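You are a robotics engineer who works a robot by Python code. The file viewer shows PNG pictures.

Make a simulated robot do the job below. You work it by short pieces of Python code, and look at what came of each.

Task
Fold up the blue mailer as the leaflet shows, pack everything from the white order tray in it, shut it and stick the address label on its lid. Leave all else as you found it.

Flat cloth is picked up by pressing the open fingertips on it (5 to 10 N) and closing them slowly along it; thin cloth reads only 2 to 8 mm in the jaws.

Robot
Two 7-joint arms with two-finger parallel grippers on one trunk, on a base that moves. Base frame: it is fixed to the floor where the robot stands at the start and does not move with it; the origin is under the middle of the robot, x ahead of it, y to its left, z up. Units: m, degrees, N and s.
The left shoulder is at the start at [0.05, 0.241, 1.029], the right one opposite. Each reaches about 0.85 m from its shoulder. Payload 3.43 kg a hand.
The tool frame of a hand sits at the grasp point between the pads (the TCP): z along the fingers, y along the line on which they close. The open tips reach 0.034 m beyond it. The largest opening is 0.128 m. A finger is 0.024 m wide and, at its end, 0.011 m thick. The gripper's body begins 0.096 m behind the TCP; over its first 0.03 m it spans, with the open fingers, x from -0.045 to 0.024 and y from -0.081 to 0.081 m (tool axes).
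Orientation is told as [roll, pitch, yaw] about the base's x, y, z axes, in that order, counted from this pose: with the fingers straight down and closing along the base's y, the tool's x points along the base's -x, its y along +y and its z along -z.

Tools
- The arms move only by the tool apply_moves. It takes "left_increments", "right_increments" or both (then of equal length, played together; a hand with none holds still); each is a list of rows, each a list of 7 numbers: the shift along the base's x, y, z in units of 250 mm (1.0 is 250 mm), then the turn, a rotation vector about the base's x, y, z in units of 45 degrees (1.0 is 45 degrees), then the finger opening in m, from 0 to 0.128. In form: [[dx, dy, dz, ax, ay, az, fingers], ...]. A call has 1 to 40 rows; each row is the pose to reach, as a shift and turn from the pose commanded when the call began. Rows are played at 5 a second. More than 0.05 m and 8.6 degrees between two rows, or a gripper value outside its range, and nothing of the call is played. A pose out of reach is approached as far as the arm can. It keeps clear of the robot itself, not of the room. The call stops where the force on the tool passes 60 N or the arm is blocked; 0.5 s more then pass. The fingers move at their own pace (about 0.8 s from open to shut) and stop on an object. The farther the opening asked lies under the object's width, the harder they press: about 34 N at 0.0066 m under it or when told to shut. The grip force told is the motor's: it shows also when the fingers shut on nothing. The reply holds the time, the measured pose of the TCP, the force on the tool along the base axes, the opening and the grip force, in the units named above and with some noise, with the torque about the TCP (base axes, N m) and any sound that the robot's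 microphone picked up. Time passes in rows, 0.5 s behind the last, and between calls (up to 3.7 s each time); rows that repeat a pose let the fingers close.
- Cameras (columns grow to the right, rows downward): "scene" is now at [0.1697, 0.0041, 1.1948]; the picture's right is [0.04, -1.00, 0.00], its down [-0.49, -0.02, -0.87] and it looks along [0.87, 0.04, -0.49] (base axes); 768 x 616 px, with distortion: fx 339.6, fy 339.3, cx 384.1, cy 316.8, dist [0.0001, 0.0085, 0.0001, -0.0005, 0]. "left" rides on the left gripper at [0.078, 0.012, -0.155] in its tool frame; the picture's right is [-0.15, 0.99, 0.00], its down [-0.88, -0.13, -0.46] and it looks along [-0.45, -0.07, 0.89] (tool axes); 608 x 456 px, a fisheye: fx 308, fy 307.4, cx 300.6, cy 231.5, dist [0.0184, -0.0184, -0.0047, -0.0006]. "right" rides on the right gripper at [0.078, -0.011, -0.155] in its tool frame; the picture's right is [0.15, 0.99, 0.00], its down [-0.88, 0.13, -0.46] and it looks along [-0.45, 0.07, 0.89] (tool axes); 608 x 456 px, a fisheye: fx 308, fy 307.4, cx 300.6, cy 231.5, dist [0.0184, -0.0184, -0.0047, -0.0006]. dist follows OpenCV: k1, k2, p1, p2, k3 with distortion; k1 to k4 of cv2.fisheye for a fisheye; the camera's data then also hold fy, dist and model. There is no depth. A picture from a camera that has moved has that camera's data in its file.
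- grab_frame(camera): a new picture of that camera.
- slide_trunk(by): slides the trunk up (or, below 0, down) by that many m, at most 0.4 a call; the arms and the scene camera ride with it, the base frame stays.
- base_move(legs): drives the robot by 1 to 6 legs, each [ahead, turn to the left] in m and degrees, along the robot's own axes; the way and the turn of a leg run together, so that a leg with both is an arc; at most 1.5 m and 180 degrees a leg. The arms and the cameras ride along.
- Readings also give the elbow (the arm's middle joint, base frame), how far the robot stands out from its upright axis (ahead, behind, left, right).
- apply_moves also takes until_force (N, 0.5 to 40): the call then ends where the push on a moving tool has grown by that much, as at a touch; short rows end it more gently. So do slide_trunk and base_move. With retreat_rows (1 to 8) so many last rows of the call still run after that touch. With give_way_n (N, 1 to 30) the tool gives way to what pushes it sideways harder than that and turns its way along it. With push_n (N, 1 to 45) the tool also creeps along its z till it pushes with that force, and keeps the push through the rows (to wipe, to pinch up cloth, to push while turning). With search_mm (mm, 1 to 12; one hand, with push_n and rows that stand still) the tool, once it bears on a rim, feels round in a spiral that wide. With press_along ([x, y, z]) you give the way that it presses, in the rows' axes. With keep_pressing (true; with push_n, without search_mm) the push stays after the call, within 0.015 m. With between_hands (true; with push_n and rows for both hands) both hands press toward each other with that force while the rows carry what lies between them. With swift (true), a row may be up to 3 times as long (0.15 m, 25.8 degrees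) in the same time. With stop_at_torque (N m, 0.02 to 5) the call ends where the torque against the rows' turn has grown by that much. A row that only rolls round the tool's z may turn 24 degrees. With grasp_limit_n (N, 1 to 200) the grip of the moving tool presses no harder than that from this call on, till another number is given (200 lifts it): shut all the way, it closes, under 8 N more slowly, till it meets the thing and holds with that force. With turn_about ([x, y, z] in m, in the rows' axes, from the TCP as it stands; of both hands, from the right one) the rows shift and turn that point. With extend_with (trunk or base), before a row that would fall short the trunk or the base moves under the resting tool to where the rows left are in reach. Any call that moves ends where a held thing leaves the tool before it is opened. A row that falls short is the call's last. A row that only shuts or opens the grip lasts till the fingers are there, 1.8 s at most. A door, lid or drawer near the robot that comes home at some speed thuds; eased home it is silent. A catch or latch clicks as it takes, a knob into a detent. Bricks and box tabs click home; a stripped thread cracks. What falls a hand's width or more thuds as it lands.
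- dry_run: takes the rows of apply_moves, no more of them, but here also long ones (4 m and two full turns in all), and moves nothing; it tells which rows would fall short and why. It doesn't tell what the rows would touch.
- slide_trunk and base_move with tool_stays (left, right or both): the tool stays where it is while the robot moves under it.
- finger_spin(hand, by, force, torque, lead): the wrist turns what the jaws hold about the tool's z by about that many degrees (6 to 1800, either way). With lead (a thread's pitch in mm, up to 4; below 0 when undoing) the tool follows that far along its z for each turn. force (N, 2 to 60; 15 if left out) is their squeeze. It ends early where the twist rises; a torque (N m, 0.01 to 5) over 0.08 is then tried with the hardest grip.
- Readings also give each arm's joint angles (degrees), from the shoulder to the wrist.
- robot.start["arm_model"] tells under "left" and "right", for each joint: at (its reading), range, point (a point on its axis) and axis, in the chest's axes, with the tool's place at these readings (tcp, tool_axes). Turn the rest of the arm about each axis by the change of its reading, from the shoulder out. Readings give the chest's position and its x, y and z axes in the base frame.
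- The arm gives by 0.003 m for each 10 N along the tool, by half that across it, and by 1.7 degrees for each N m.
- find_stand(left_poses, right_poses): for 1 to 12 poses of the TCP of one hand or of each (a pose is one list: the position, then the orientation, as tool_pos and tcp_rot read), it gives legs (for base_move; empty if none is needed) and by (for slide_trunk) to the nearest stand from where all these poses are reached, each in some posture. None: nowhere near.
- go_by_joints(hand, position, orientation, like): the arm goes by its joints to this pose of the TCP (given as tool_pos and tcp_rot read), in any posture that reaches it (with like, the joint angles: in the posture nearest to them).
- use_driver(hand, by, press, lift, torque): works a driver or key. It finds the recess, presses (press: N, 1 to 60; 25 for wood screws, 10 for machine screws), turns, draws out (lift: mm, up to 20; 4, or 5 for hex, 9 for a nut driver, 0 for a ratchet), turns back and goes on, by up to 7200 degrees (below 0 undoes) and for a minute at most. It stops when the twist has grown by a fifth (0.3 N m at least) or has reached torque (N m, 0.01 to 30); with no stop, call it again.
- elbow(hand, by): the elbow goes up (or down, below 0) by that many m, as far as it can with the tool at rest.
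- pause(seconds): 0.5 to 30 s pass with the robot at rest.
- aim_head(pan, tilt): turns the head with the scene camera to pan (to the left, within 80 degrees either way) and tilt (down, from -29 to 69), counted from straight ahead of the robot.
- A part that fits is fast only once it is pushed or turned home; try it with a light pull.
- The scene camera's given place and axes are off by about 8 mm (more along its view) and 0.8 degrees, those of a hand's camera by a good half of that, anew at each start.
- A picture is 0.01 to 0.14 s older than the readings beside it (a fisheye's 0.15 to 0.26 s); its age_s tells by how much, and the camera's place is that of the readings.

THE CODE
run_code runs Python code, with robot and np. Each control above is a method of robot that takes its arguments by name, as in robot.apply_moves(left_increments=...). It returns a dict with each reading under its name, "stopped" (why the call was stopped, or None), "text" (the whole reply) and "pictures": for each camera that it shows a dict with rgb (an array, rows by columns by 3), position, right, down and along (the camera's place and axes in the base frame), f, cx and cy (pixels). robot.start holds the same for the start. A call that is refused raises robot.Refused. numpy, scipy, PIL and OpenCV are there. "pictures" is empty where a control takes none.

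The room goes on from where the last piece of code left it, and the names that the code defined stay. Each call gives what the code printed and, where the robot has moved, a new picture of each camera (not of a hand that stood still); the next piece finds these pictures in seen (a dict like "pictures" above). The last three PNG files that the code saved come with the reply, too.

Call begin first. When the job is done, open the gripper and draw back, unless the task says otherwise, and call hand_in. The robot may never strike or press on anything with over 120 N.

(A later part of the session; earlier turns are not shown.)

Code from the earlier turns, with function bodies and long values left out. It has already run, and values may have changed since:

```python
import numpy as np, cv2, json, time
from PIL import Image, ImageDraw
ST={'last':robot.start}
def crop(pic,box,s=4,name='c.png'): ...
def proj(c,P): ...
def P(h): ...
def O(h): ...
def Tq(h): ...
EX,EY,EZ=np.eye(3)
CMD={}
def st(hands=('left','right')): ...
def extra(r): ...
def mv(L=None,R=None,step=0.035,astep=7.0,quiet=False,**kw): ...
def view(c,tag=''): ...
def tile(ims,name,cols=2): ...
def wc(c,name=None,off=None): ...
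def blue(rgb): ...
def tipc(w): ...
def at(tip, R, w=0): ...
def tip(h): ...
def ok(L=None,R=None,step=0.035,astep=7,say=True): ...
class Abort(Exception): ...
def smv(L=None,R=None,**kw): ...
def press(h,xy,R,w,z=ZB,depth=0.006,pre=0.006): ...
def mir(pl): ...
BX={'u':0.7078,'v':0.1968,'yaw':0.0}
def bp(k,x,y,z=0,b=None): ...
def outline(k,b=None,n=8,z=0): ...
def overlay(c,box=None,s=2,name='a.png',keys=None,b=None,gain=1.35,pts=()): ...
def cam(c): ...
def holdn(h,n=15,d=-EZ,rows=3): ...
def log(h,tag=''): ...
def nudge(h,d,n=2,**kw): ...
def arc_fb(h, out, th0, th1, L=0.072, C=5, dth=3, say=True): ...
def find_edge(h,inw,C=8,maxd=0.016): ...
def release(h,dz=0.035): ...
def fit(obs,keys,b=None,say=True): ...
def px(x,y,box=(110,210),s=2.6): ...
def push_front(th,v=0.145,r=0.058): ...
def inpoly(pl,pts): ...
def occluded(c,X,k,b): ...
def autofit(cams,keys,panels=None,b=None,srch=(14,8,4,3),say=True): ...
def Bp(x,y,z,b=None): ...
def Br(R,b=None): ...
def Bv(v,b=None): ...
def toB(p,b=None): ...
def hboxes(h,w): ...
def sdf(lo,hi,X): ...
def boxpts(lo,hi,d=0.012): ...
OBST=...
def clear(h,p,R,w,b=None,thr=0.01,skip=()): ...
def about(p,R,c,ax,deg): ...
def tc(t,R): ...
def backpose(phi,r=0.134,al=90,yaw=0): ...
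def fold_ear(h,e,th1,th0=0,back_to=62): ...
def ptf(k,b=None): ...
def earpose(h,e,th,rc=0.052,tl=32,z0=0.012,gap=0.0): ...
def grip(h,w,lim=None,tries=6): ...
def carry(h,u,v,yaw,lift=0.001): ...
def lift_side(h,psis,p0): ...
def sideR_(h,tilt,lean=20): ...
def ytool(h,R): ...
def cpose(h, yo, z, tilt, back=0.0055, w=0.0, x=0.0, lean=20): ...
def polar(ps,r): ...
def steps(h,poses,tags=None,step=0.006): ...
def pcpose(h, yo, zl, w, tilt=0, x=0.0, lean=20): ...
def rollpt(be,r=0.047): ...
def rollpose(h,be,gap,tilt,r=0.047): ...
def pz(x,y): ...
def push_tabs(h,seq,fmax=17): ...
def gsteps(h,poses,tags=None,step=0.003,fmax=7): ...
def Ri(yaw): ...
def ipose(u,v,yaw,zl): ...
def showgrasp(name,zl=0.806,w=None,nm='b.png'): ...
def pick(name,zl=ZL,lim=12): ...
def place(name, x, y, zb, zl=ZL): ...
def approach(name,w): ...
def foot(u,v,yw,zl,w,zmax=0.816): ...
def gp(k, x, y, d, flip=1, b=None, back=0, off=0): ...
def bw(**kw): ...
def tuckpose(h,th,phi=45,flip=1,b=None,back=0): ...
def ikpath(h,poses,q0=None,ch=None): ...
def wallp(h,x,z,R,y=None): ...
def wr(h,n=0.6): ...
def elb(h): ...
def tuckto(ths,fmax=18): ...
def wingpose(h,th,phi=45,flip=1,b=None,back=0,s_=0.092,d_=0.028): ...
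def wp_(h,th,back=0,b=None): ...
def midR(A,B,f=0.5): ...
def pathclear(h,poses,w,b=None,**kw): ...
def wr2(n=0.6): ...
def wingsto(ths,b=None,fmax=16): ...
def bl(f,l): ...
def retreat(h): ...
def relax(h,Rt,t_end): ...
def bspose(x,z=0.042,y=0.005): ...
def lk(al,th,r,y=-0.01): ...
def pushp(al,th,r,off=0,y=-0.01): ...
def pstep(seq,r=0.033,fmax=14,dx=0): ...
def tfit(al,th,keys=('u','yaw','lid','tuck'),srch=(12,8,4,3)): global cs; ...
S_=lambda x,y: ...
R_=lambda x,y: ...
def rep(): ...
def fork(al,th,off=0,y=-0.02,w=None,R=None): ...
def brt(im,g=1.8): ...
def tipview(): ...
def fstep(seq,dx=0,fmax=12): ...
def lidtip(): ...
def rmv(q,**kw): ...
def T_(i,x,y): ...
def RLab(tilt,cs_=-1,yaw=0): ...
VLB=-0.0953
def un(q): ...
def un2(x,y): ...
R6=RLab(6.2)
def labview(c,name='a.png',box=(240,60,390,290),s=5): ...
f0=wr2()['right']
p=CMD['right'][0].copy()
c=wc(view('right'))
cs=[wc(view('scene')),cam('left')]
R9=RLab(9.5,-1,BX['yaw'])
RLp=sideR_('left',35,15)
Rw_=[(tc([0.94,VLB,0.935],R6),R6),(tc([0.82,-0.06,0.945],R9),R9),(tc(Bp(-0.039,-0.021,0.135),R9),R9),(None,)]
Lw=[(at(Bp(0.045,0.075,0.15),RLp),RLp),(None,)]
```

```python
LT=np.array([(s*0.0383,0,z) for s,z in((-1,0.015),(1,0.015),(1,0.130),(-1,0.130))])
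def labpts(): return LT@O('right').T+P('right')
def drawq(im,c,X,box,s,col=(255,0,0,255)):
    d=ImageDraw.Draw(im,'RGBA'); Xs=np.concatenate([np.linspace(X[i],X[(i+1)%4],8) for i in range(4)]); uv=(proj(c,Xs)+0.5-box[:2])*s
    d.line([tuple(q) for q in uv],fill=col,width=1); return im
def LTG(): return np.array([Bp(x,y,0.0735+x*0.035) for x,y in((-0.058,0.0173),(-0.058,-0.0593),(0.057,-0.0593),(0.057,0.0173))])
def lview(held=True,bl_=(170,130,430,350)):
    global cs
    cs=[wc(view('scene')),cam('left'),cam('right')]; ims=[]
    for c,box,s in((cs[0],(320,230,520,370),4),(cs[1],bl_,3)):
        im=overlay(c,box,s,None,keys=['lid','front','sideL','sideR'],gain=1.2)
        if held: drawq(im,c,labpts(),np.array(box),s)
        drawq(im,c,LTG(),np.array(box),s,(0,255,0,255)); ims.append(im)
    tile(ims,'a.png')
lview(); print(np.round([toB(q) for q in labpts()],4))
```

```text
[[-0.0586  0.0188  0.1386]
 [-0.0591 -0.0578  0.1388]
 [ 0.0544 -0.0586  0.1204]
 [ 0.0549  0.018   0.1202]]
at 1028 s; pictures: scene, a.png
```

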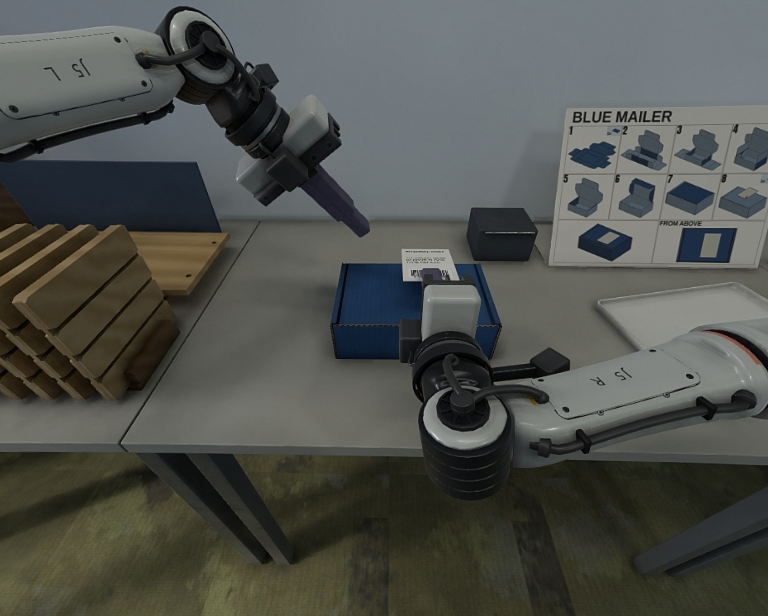

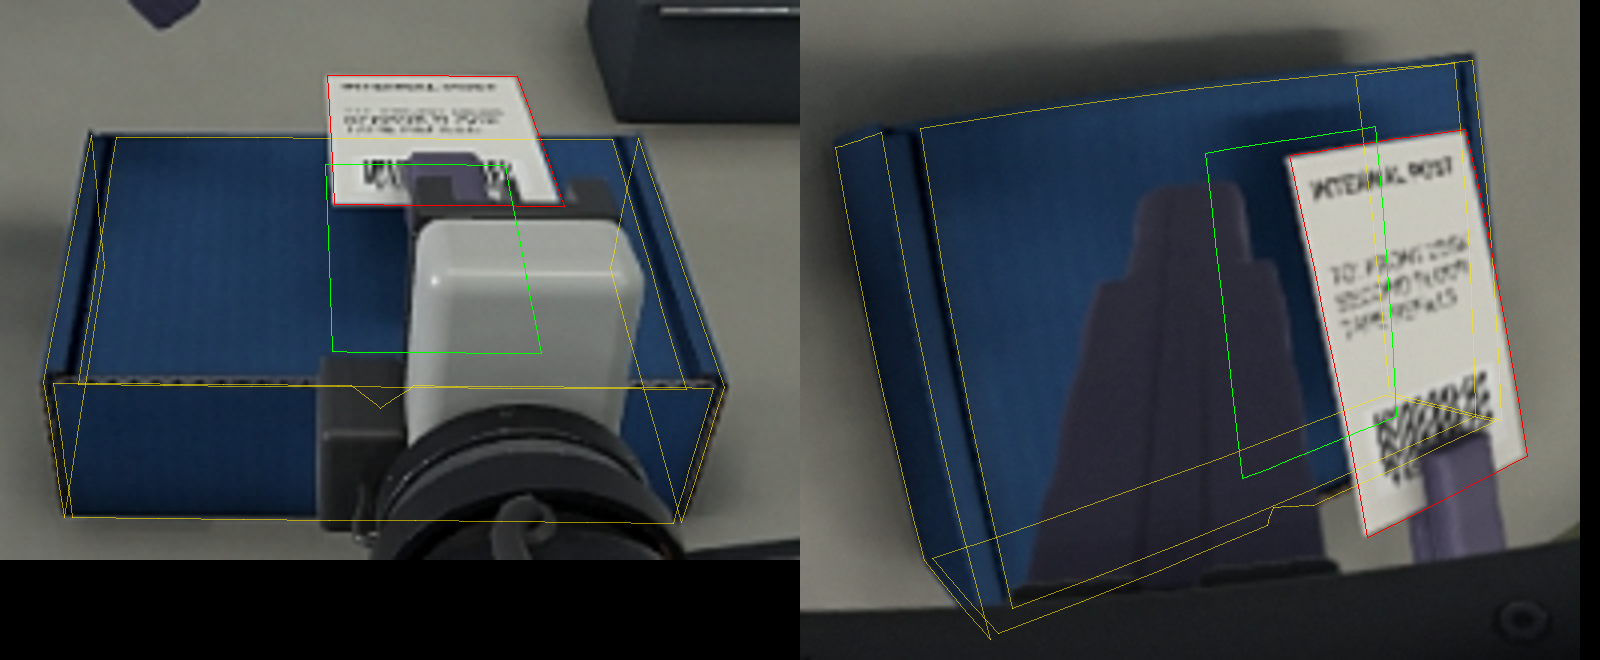

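```python
BX['u']=0.7592
def labp(z,x=-0.0372,y=-0.0215): return (tc(Bp(x,y,z),R9),R9)
smv(R=[labp(0.10),(None,)],step=0.006,quiet=True)
for z in(0.095,0.093,0.0915,0.090):
    rr=mv(R=[labp(z)],step=0.002,quiet=True); extra(rr); f=wr2(1.0)['right']; print(z,np.round(toB(tip('right')),4),'far',np.round(toB(labpts()[2:].mean(0)),4),np.round(f,2),np.round(Tq('right'),2))
    if f[2]>0.5: break
lview(); labview(cs[2],'b.png',(240,60,440,290),4)
```

```text
0.095 [-0.0372 -0.0219  0.0948] far [ 0.0576 -0.0223  0.0794] [ 0.06  0.1  -0.17] [ 0.03  0.02 -0.02]
0.093 [-0.0377 -0.0224  0.0924] far [ 0.0571 -0.0228  0.077 ] [ 0.1  -0.08 -0.33] [-0.02  0.02  0.03]
0.0915 [-0.0375 -0.0217  0.0904] far [ 0.0573 -0.0222  0.075 ] [-0.03 -0.07  0.07] [0.01 0.02 0.  ]
0.09 [-0.0366 -0.0228  0.0898] far [ 0.0582 -0.0235  0.0748] [-0.29 -0.1   0.77] [ 0.04 -0.15 -0.01]
at 1036 s; pictures: scene, right, a.png, c.png, b.png
```

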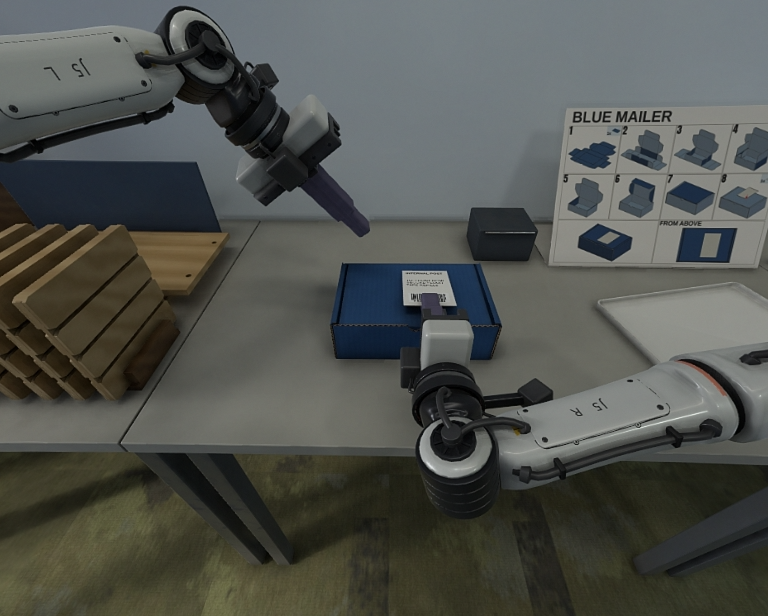

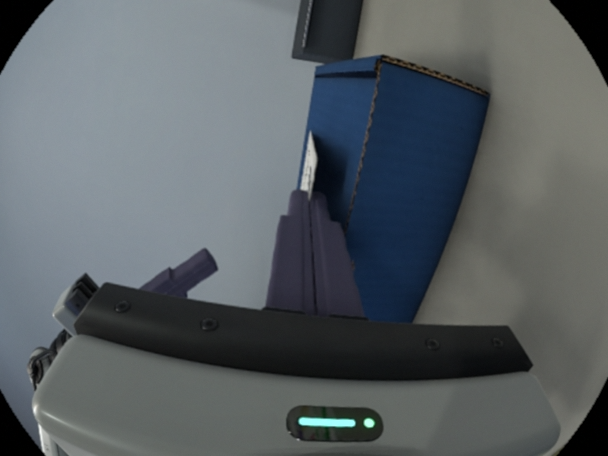

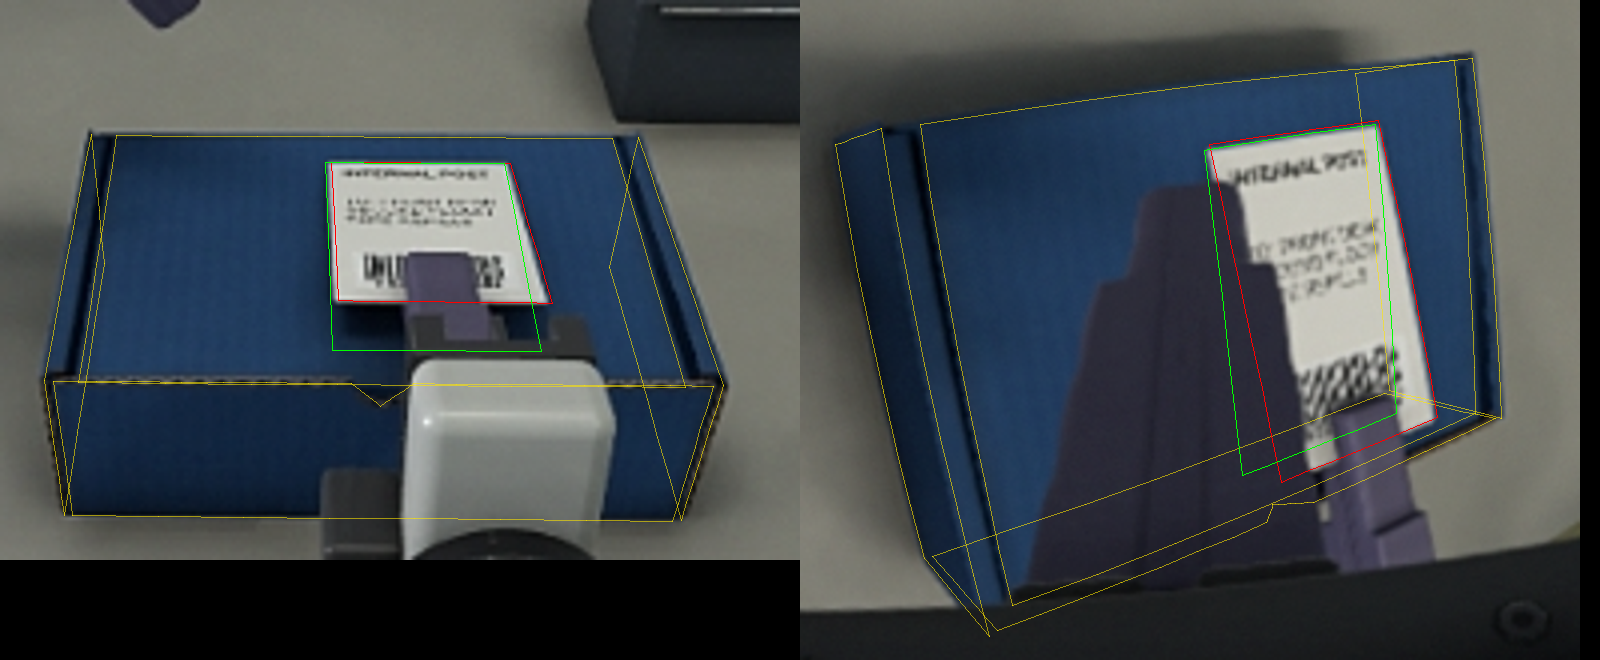

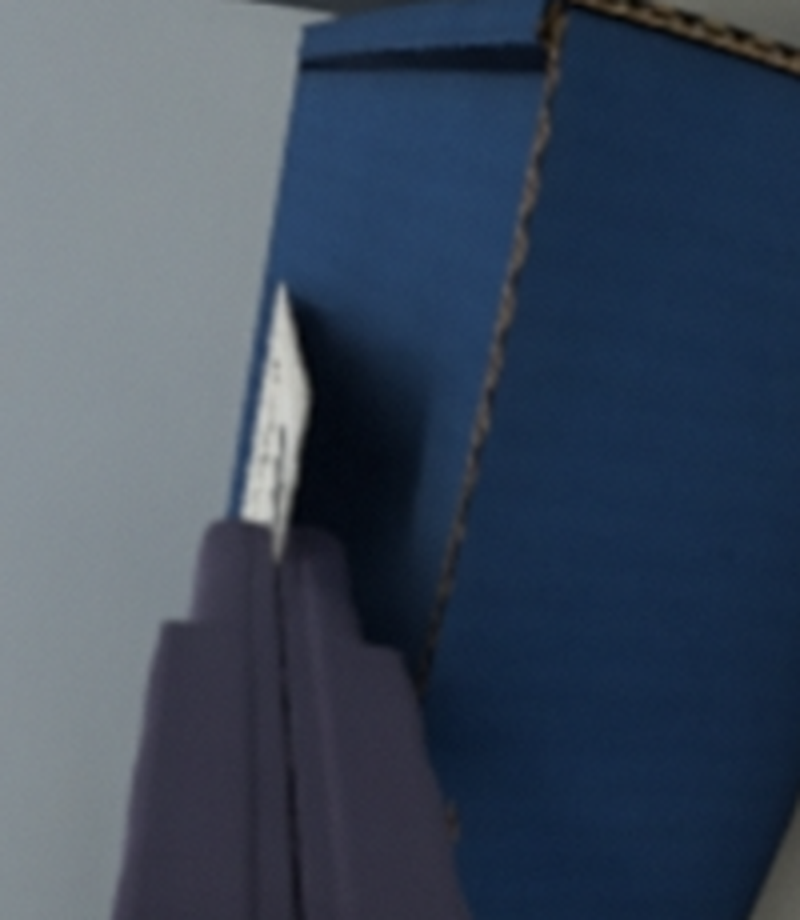

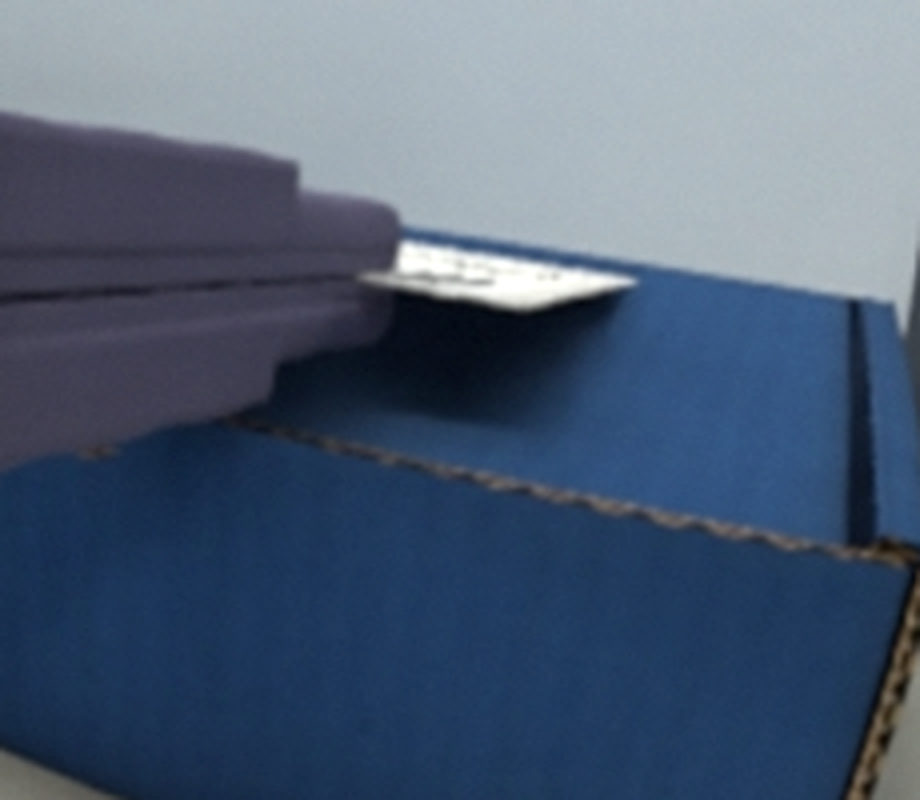

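```python
rr=mv(R=[labp(0.092),(None,)],step=0.002,quiet=True); print(np.round(wr2(1.0)['right'],2),np.round(Tq('right'),2))
rr=rmv([labp(0.0925)+(0.006,),(None,),(None,),(None,)]); extra(rr); print(ST['last']['right_width'],np.round(wr2()['right'],2))
lview(False); A0=cs
p=CMD['right'][0].copy()
rr=rmv([(p-R9[:,2]*0.006,),(None,)],step=0.002); extra(rr); print(np.round(wr2()['right'],2))
lview(False); labview(cs[2],'b.png',(240,60,440,290),4)
tile([crop(A0[0],(390,255,470,325),8,'c.png'),crop(cs[0],(390,255,470,325),8,'c.png')],'c.png')
```

```text
[ 0.2  -0.11 -0.18] [-0.02  0.02  0.  ]
0.006 [ 0.13  0.18 -0.14]
[-0.32  0.05  0.08]
at 1042 s; pictures: scene, right, a.png, b.png, c.png
```

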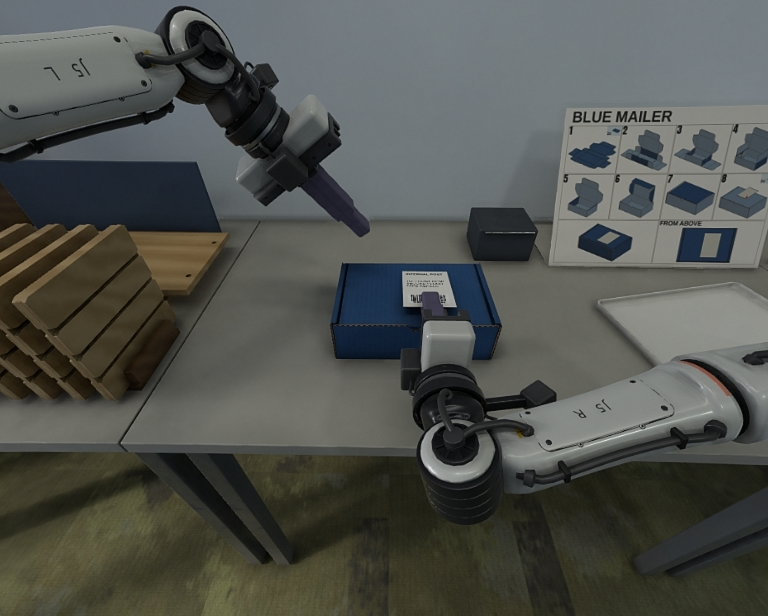

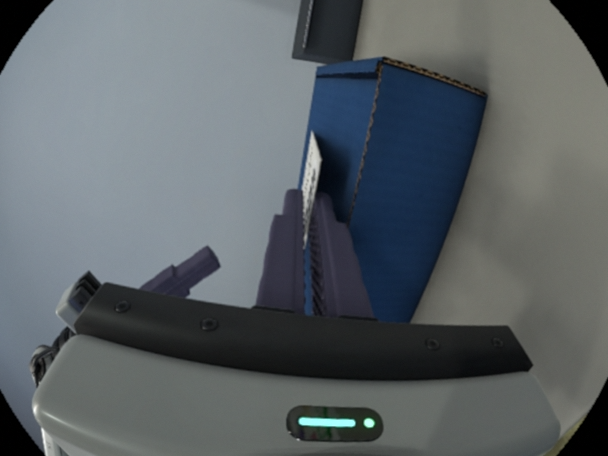

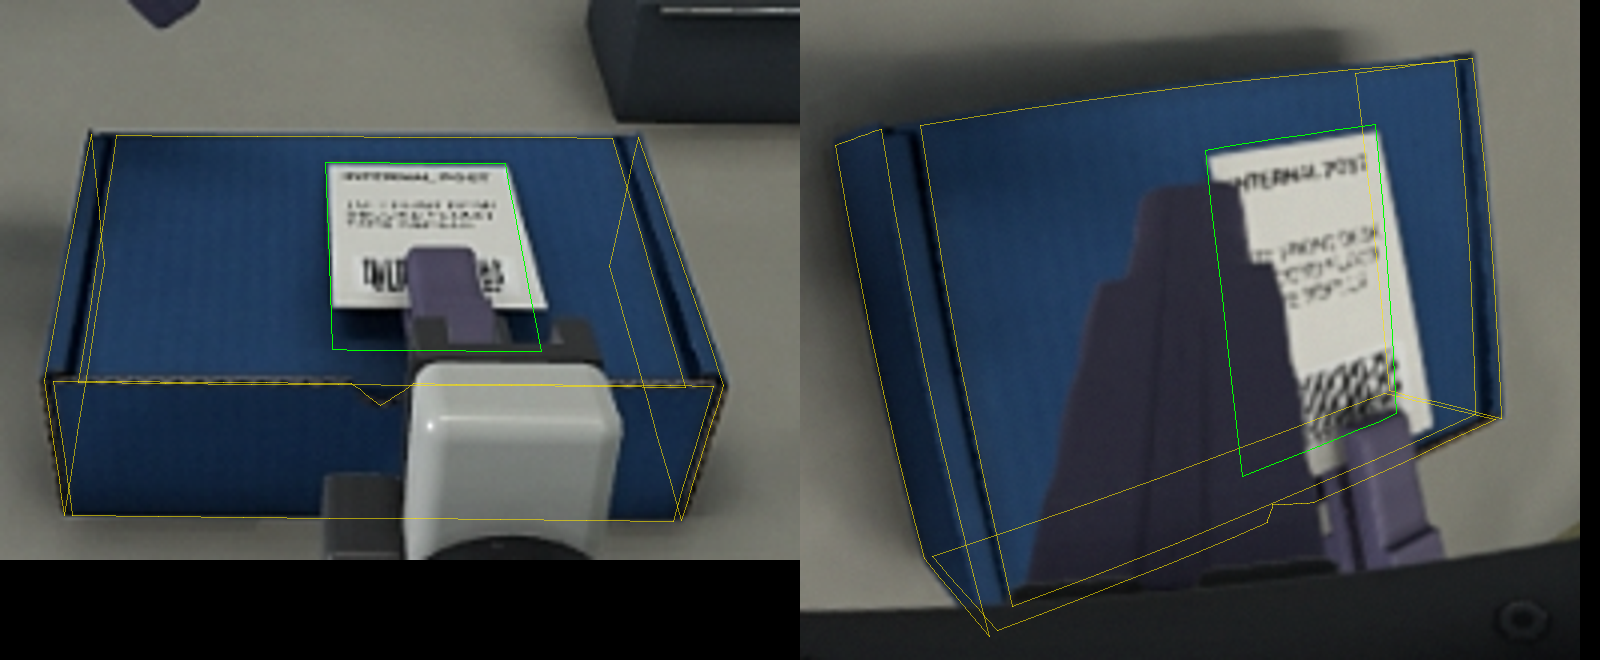

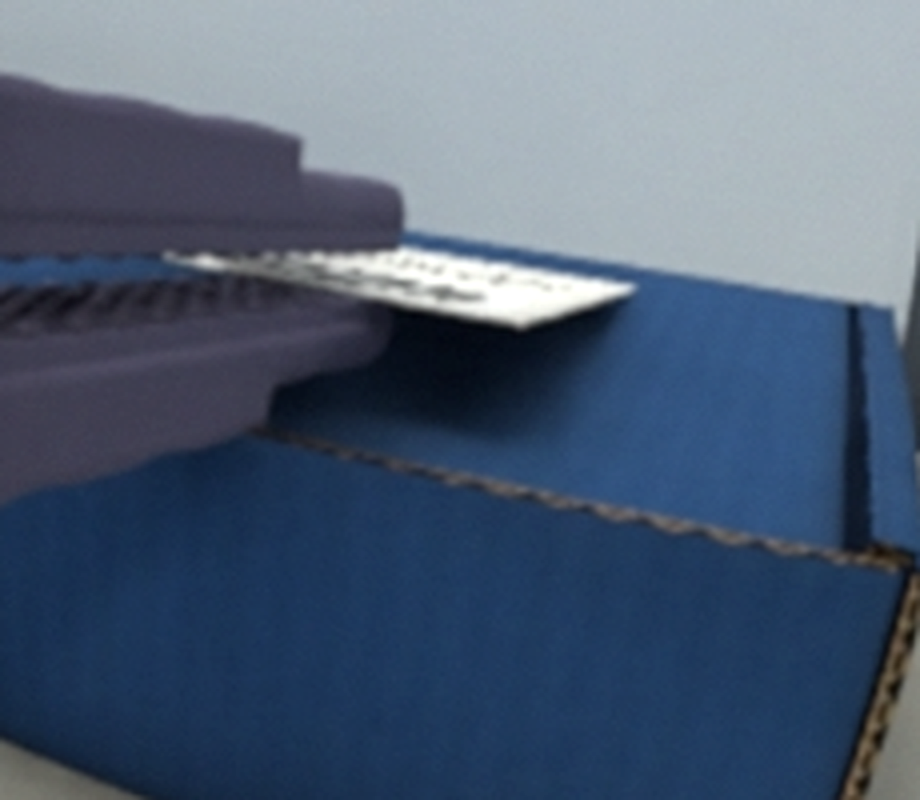

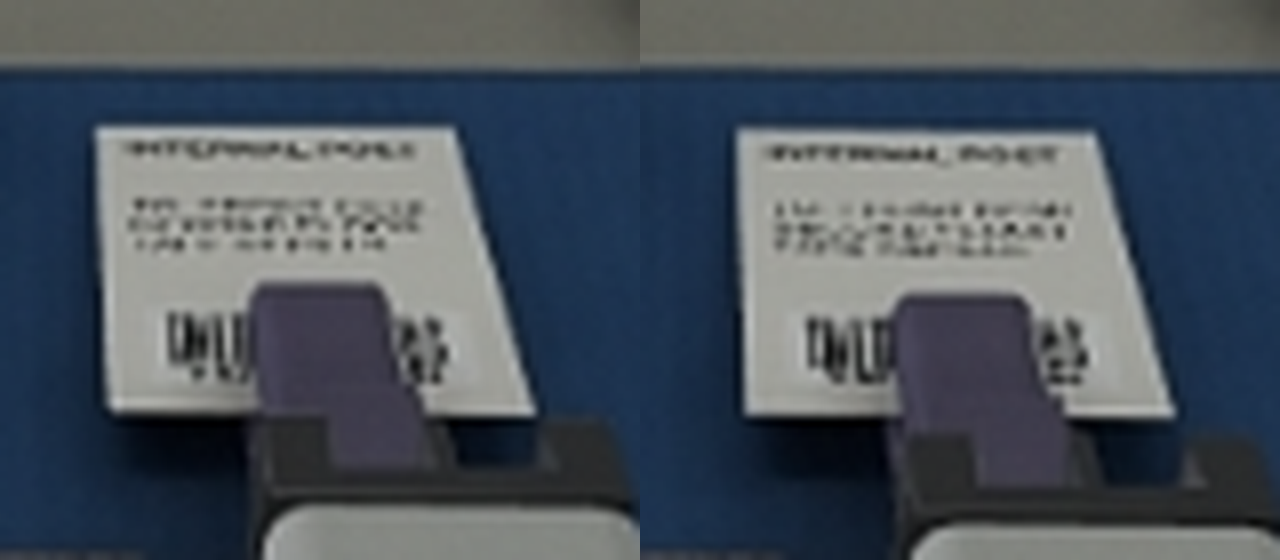

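```python
p=CMD['right'][0].copy()
rr=rmv([(p-Bv(EX)*0.007,),(None,)],step=0.003); extra(rr)
A1=wc(view('scene')); a1=cam('left')
rr=rmv([(p-Bv(EX)*0.022+EZ*0.001,),(None,)],step=0.004); extra(rr); print(np.round(wr2()['right'],2))
lview(False); labview(cs[2],'b.png',(240,60,440,290),4)
tile([crop(A1,(390,255,470,325),8,'c.png'),crop(cs[0],(390,255,470,325),8,'c.png')],'c.png')
```

```text
[-0.24  0.54  0.  ]
at 1046 s; pictures: scene, right, a.png, b.png, c.png
```

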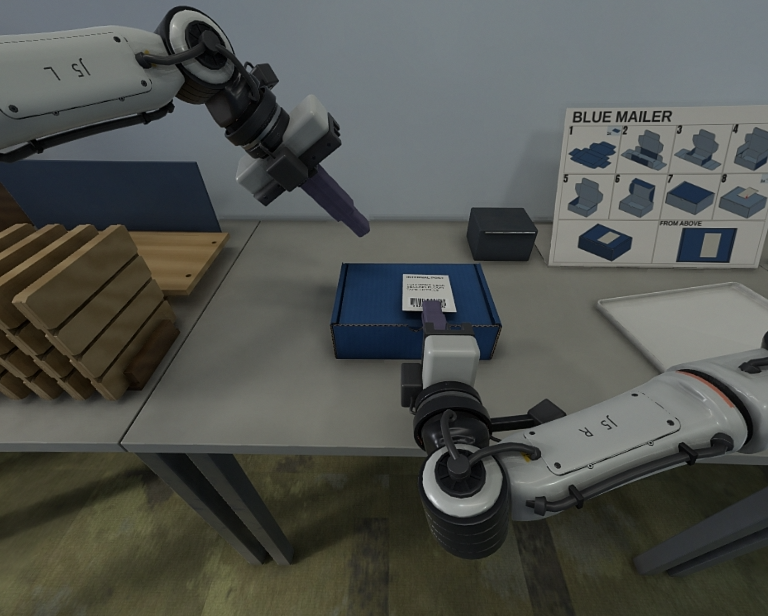

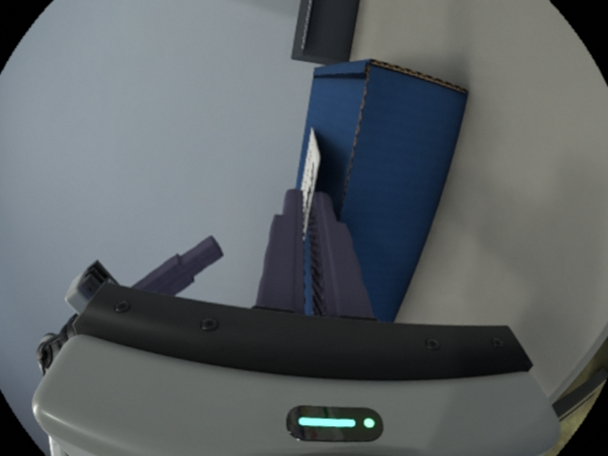

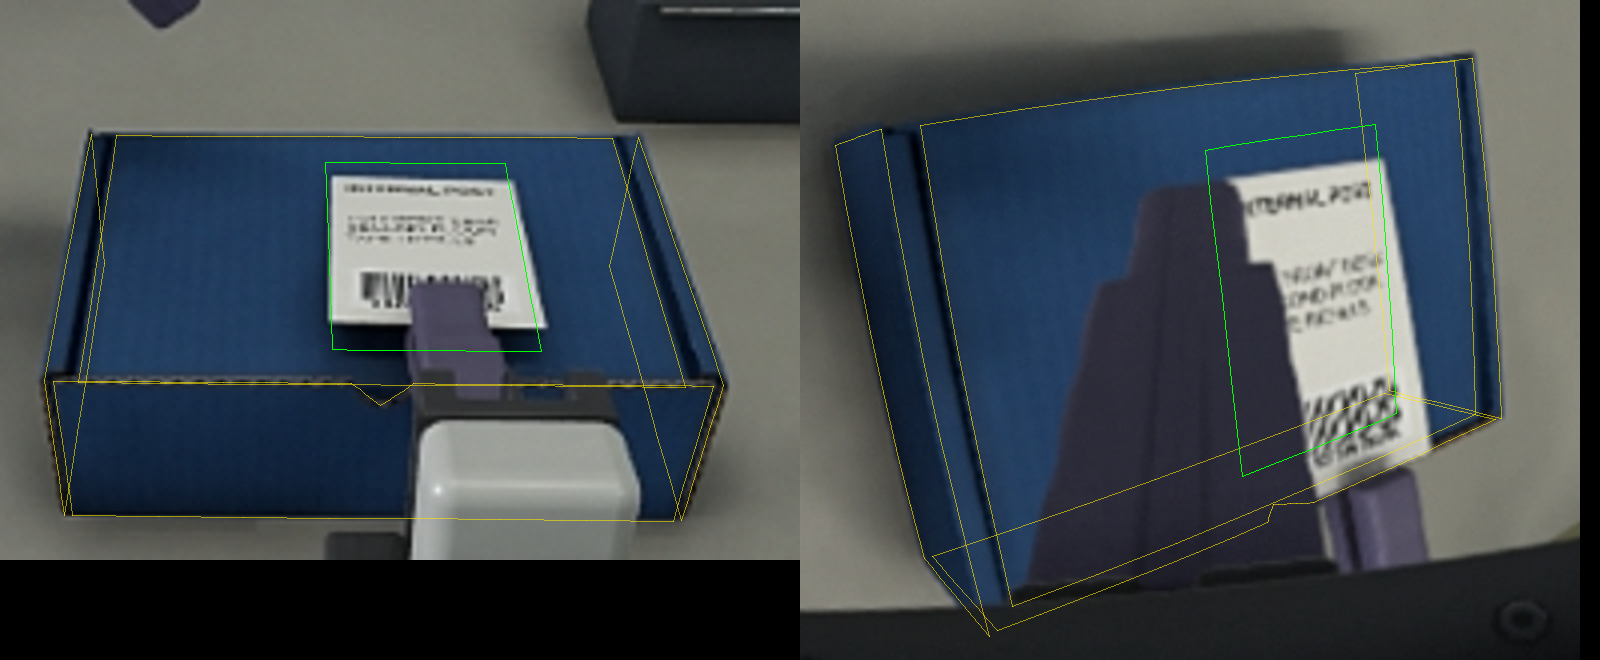

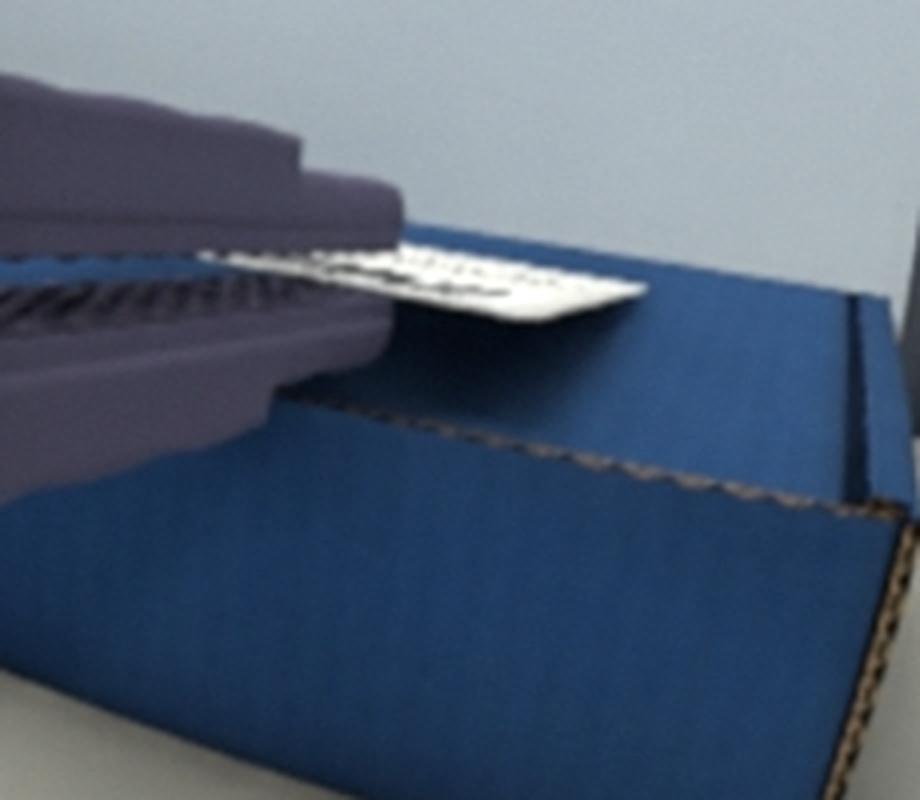

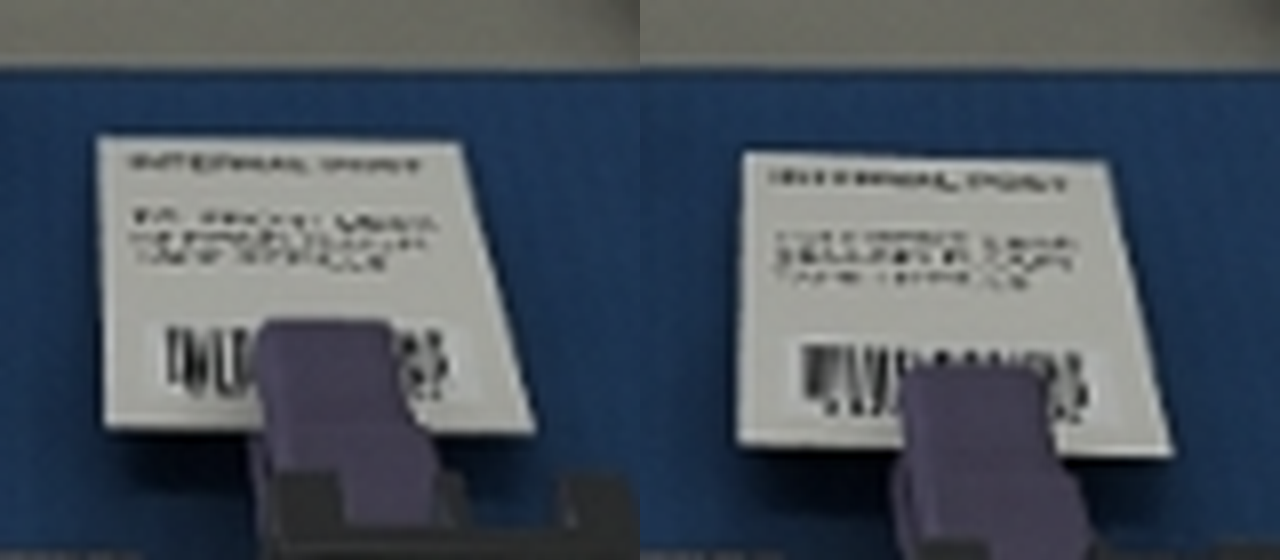

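```python
p=CMD['right'][0].copy()
rr=rmv([(p+Bv(EX)*0.018-EZ*0.001,),(None,)],step=0.004); extra(rr); print(np.round(wr2()['right'],2),np.round(toB(tip('right')),4))
lview(False); labview(cs[2],'b.png',(240,60,440,290),4)
crop(cs[0],(390,255,470,325),8,'c.png');
```

```text
[ 0.28 -0.    0.28] [-0.0478 -0.0205  0.0928]
at 1048 s; pictures: scene, right, a.png, b.png, c.png
```

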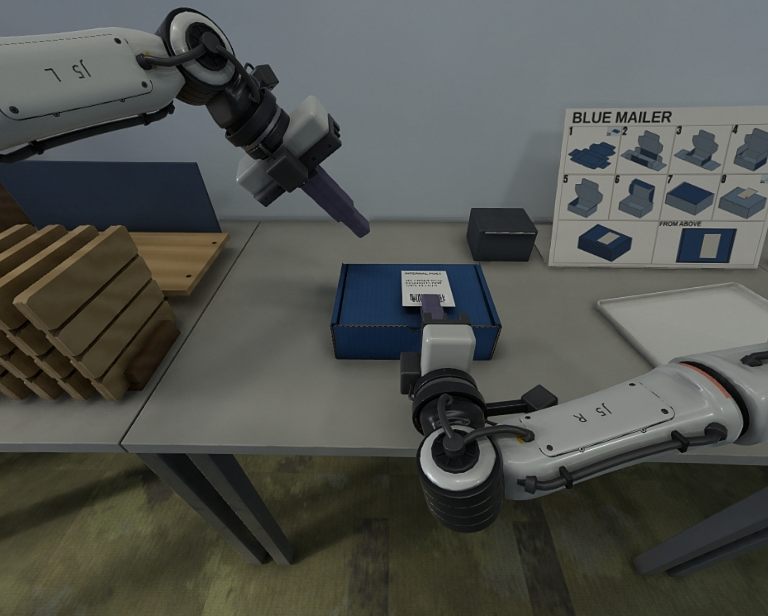

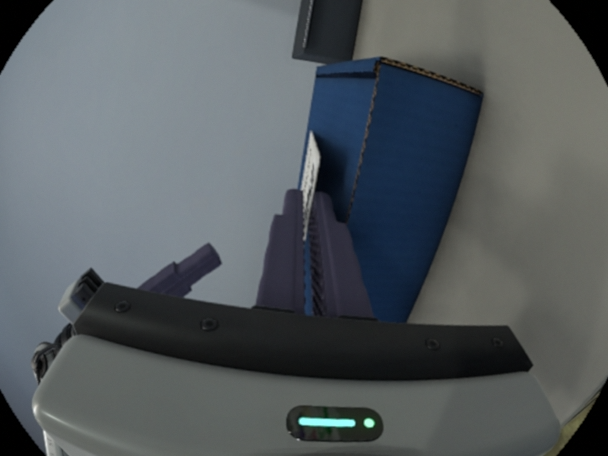

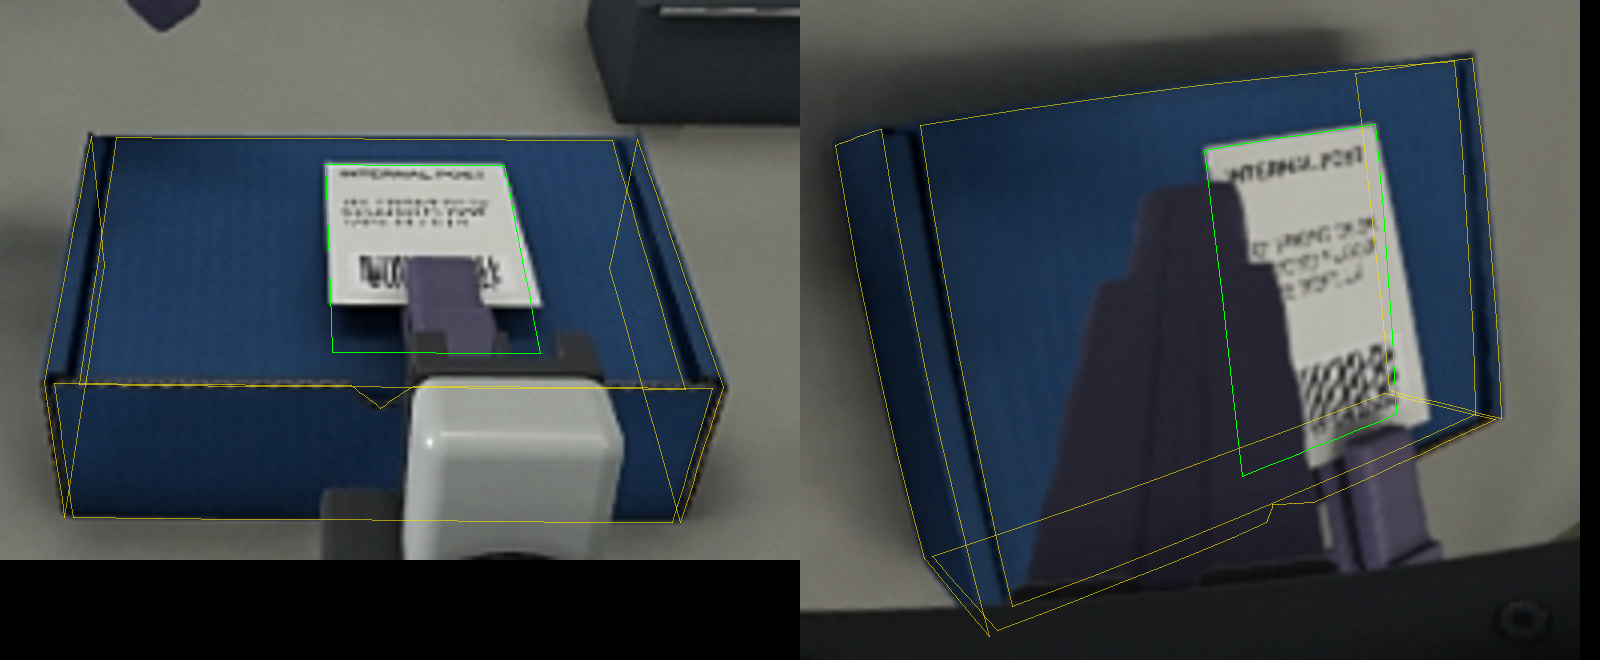

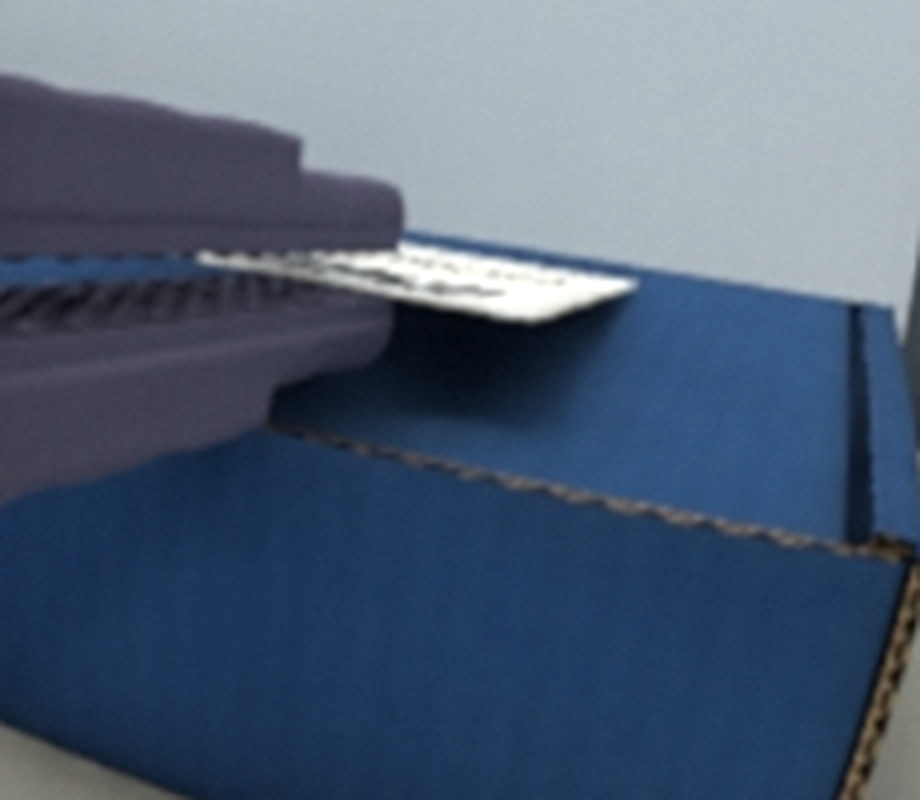

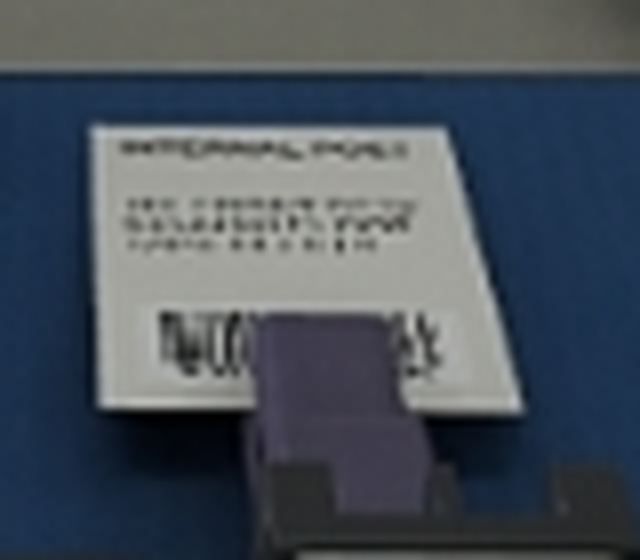

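```python
def cornerp(q,R):
    C=tipc(0)@R.T; cn=C[np.argmin(C[:,2])]; return (np.array(q)-cn,R)
Lw=[cornerp(Bp(0.047,-0.018,0.115),RLp),cornerp(Bp(0.047,-0.018,0.084),RLp),(None,)]
print(pathclear('left',Lw,0.0,thr=0.006))
smv(L=Lw,step=0.012,quiet=True)
def lowc(h): C=tipc(0)@O(h).T; return toB(P(h)+C[np.argmin(C[:,2])])
for z in np.arange(0.080,0.071,-0.001):
    mv(L=[cornerp(Bp(0.047,-0.018,z),RLp)],step=0.002,quiet=True); f=wr2(0.8); print(round(z,4),np.round(lowc('left'),4),np.round(f['left'],2),np.round(f['right'],2))
    if f['left'][2]>0.8: break
lview(False,(200,150,460,370))
```

```text
[]
0.08 [ 0.0469 -0.0186  0.0814] [ 0.18  0.03 -0.13] [ 0.04 -0.15  0.4 ]
0.079 [ 0.0478 -0.0206  0.0791] [-0.26  0.15 -0.28] [-0.12 -0.51  0.27]
0.078 [ 0.0483 -0.0197  0.0781] [0.14 0.07 0.02] [-0.08  0.03  0.2 ]
0.077 [ 0.0471 -0.0194  0.0762] [-0.04 -0.28 -0.25] [0.29 0.23 0.13]
0.076 [ 0.0472 -0.0193  0.0758] [-0.05  0.08  1.46] [-0.12  0.28  0.2 ]
at 1059 s; pictures: scene, left, a.png
```

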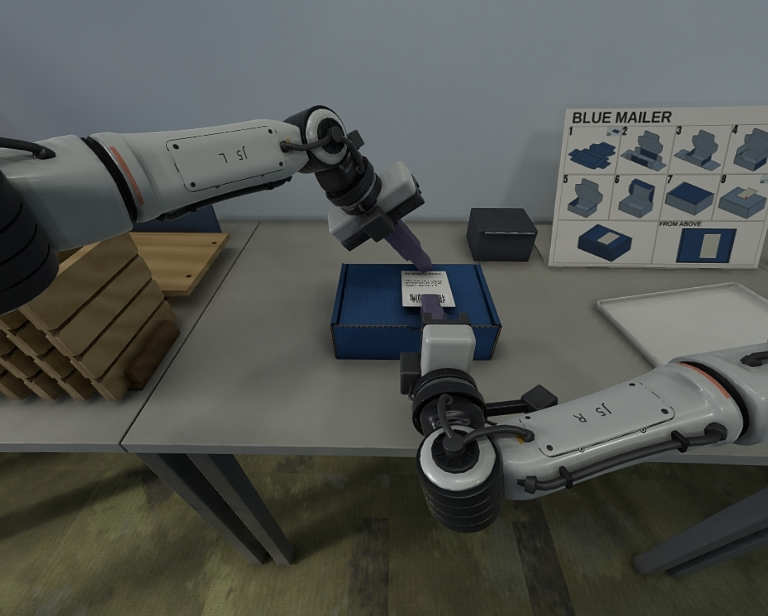

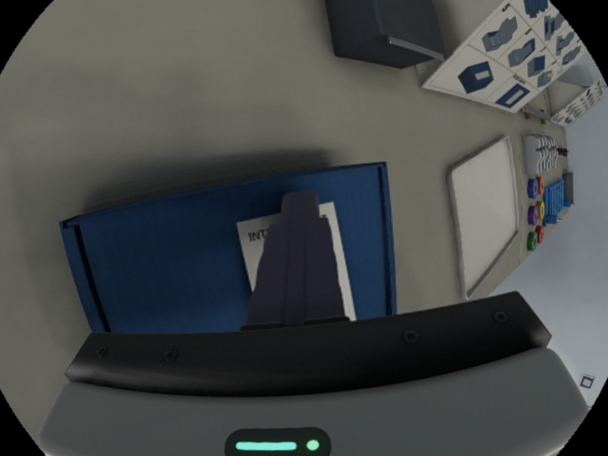

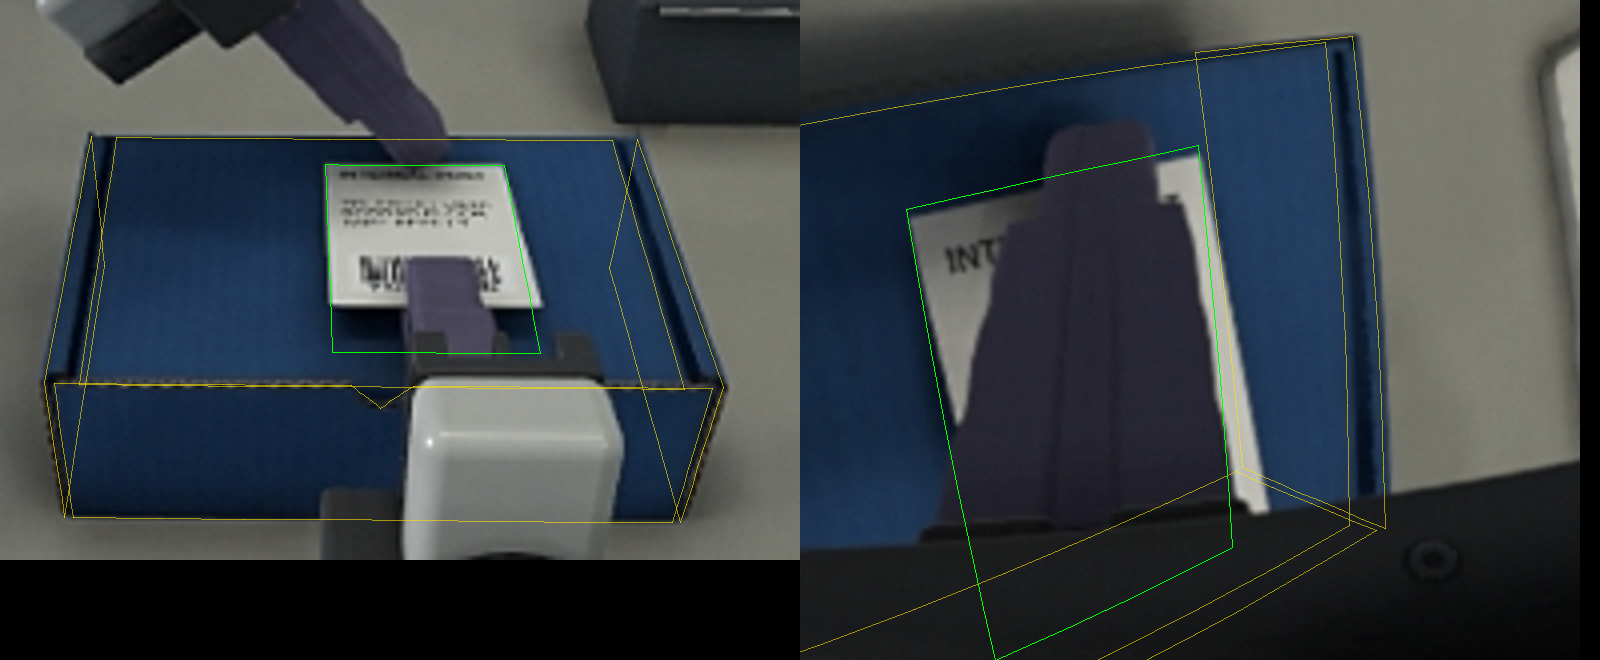

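```python
mv(L=[cornerp(Bp(0.047,-0.018,0.0754),RLp)],step=0.002,quiet=True); print(wr2())
p=CMD['right'][0].copy()
for d in(0.006,0.012,0.022):
    rr=rmv([(p-Bv(EX)*d,)],step=0.003); extra(rr); f=wr2(); print(d,np.round(f['left'],2),np.round(f['right'],2))
lview(False,(200,150,460,370)); labview(cs[2],'b.png',(240,60,440,290),4)
```

```text
{'left': array([0.768 , 0.2348, 2.43  ]), 'right': array([ 0.0961, -0.1636,  0.04  ])}
0.006 [ 0.35 -0.14  2.82] [-0.06  0.06  0.26]
0.012 [-0.14  0.4   0.19] [-0.24 -0.27  0.21]
0.022 [-0.23 -0.05  0.15] [-0.03  0.25  0.11]
at 1065 s; pictures: scene, right, a.png, c.png, b.png
```

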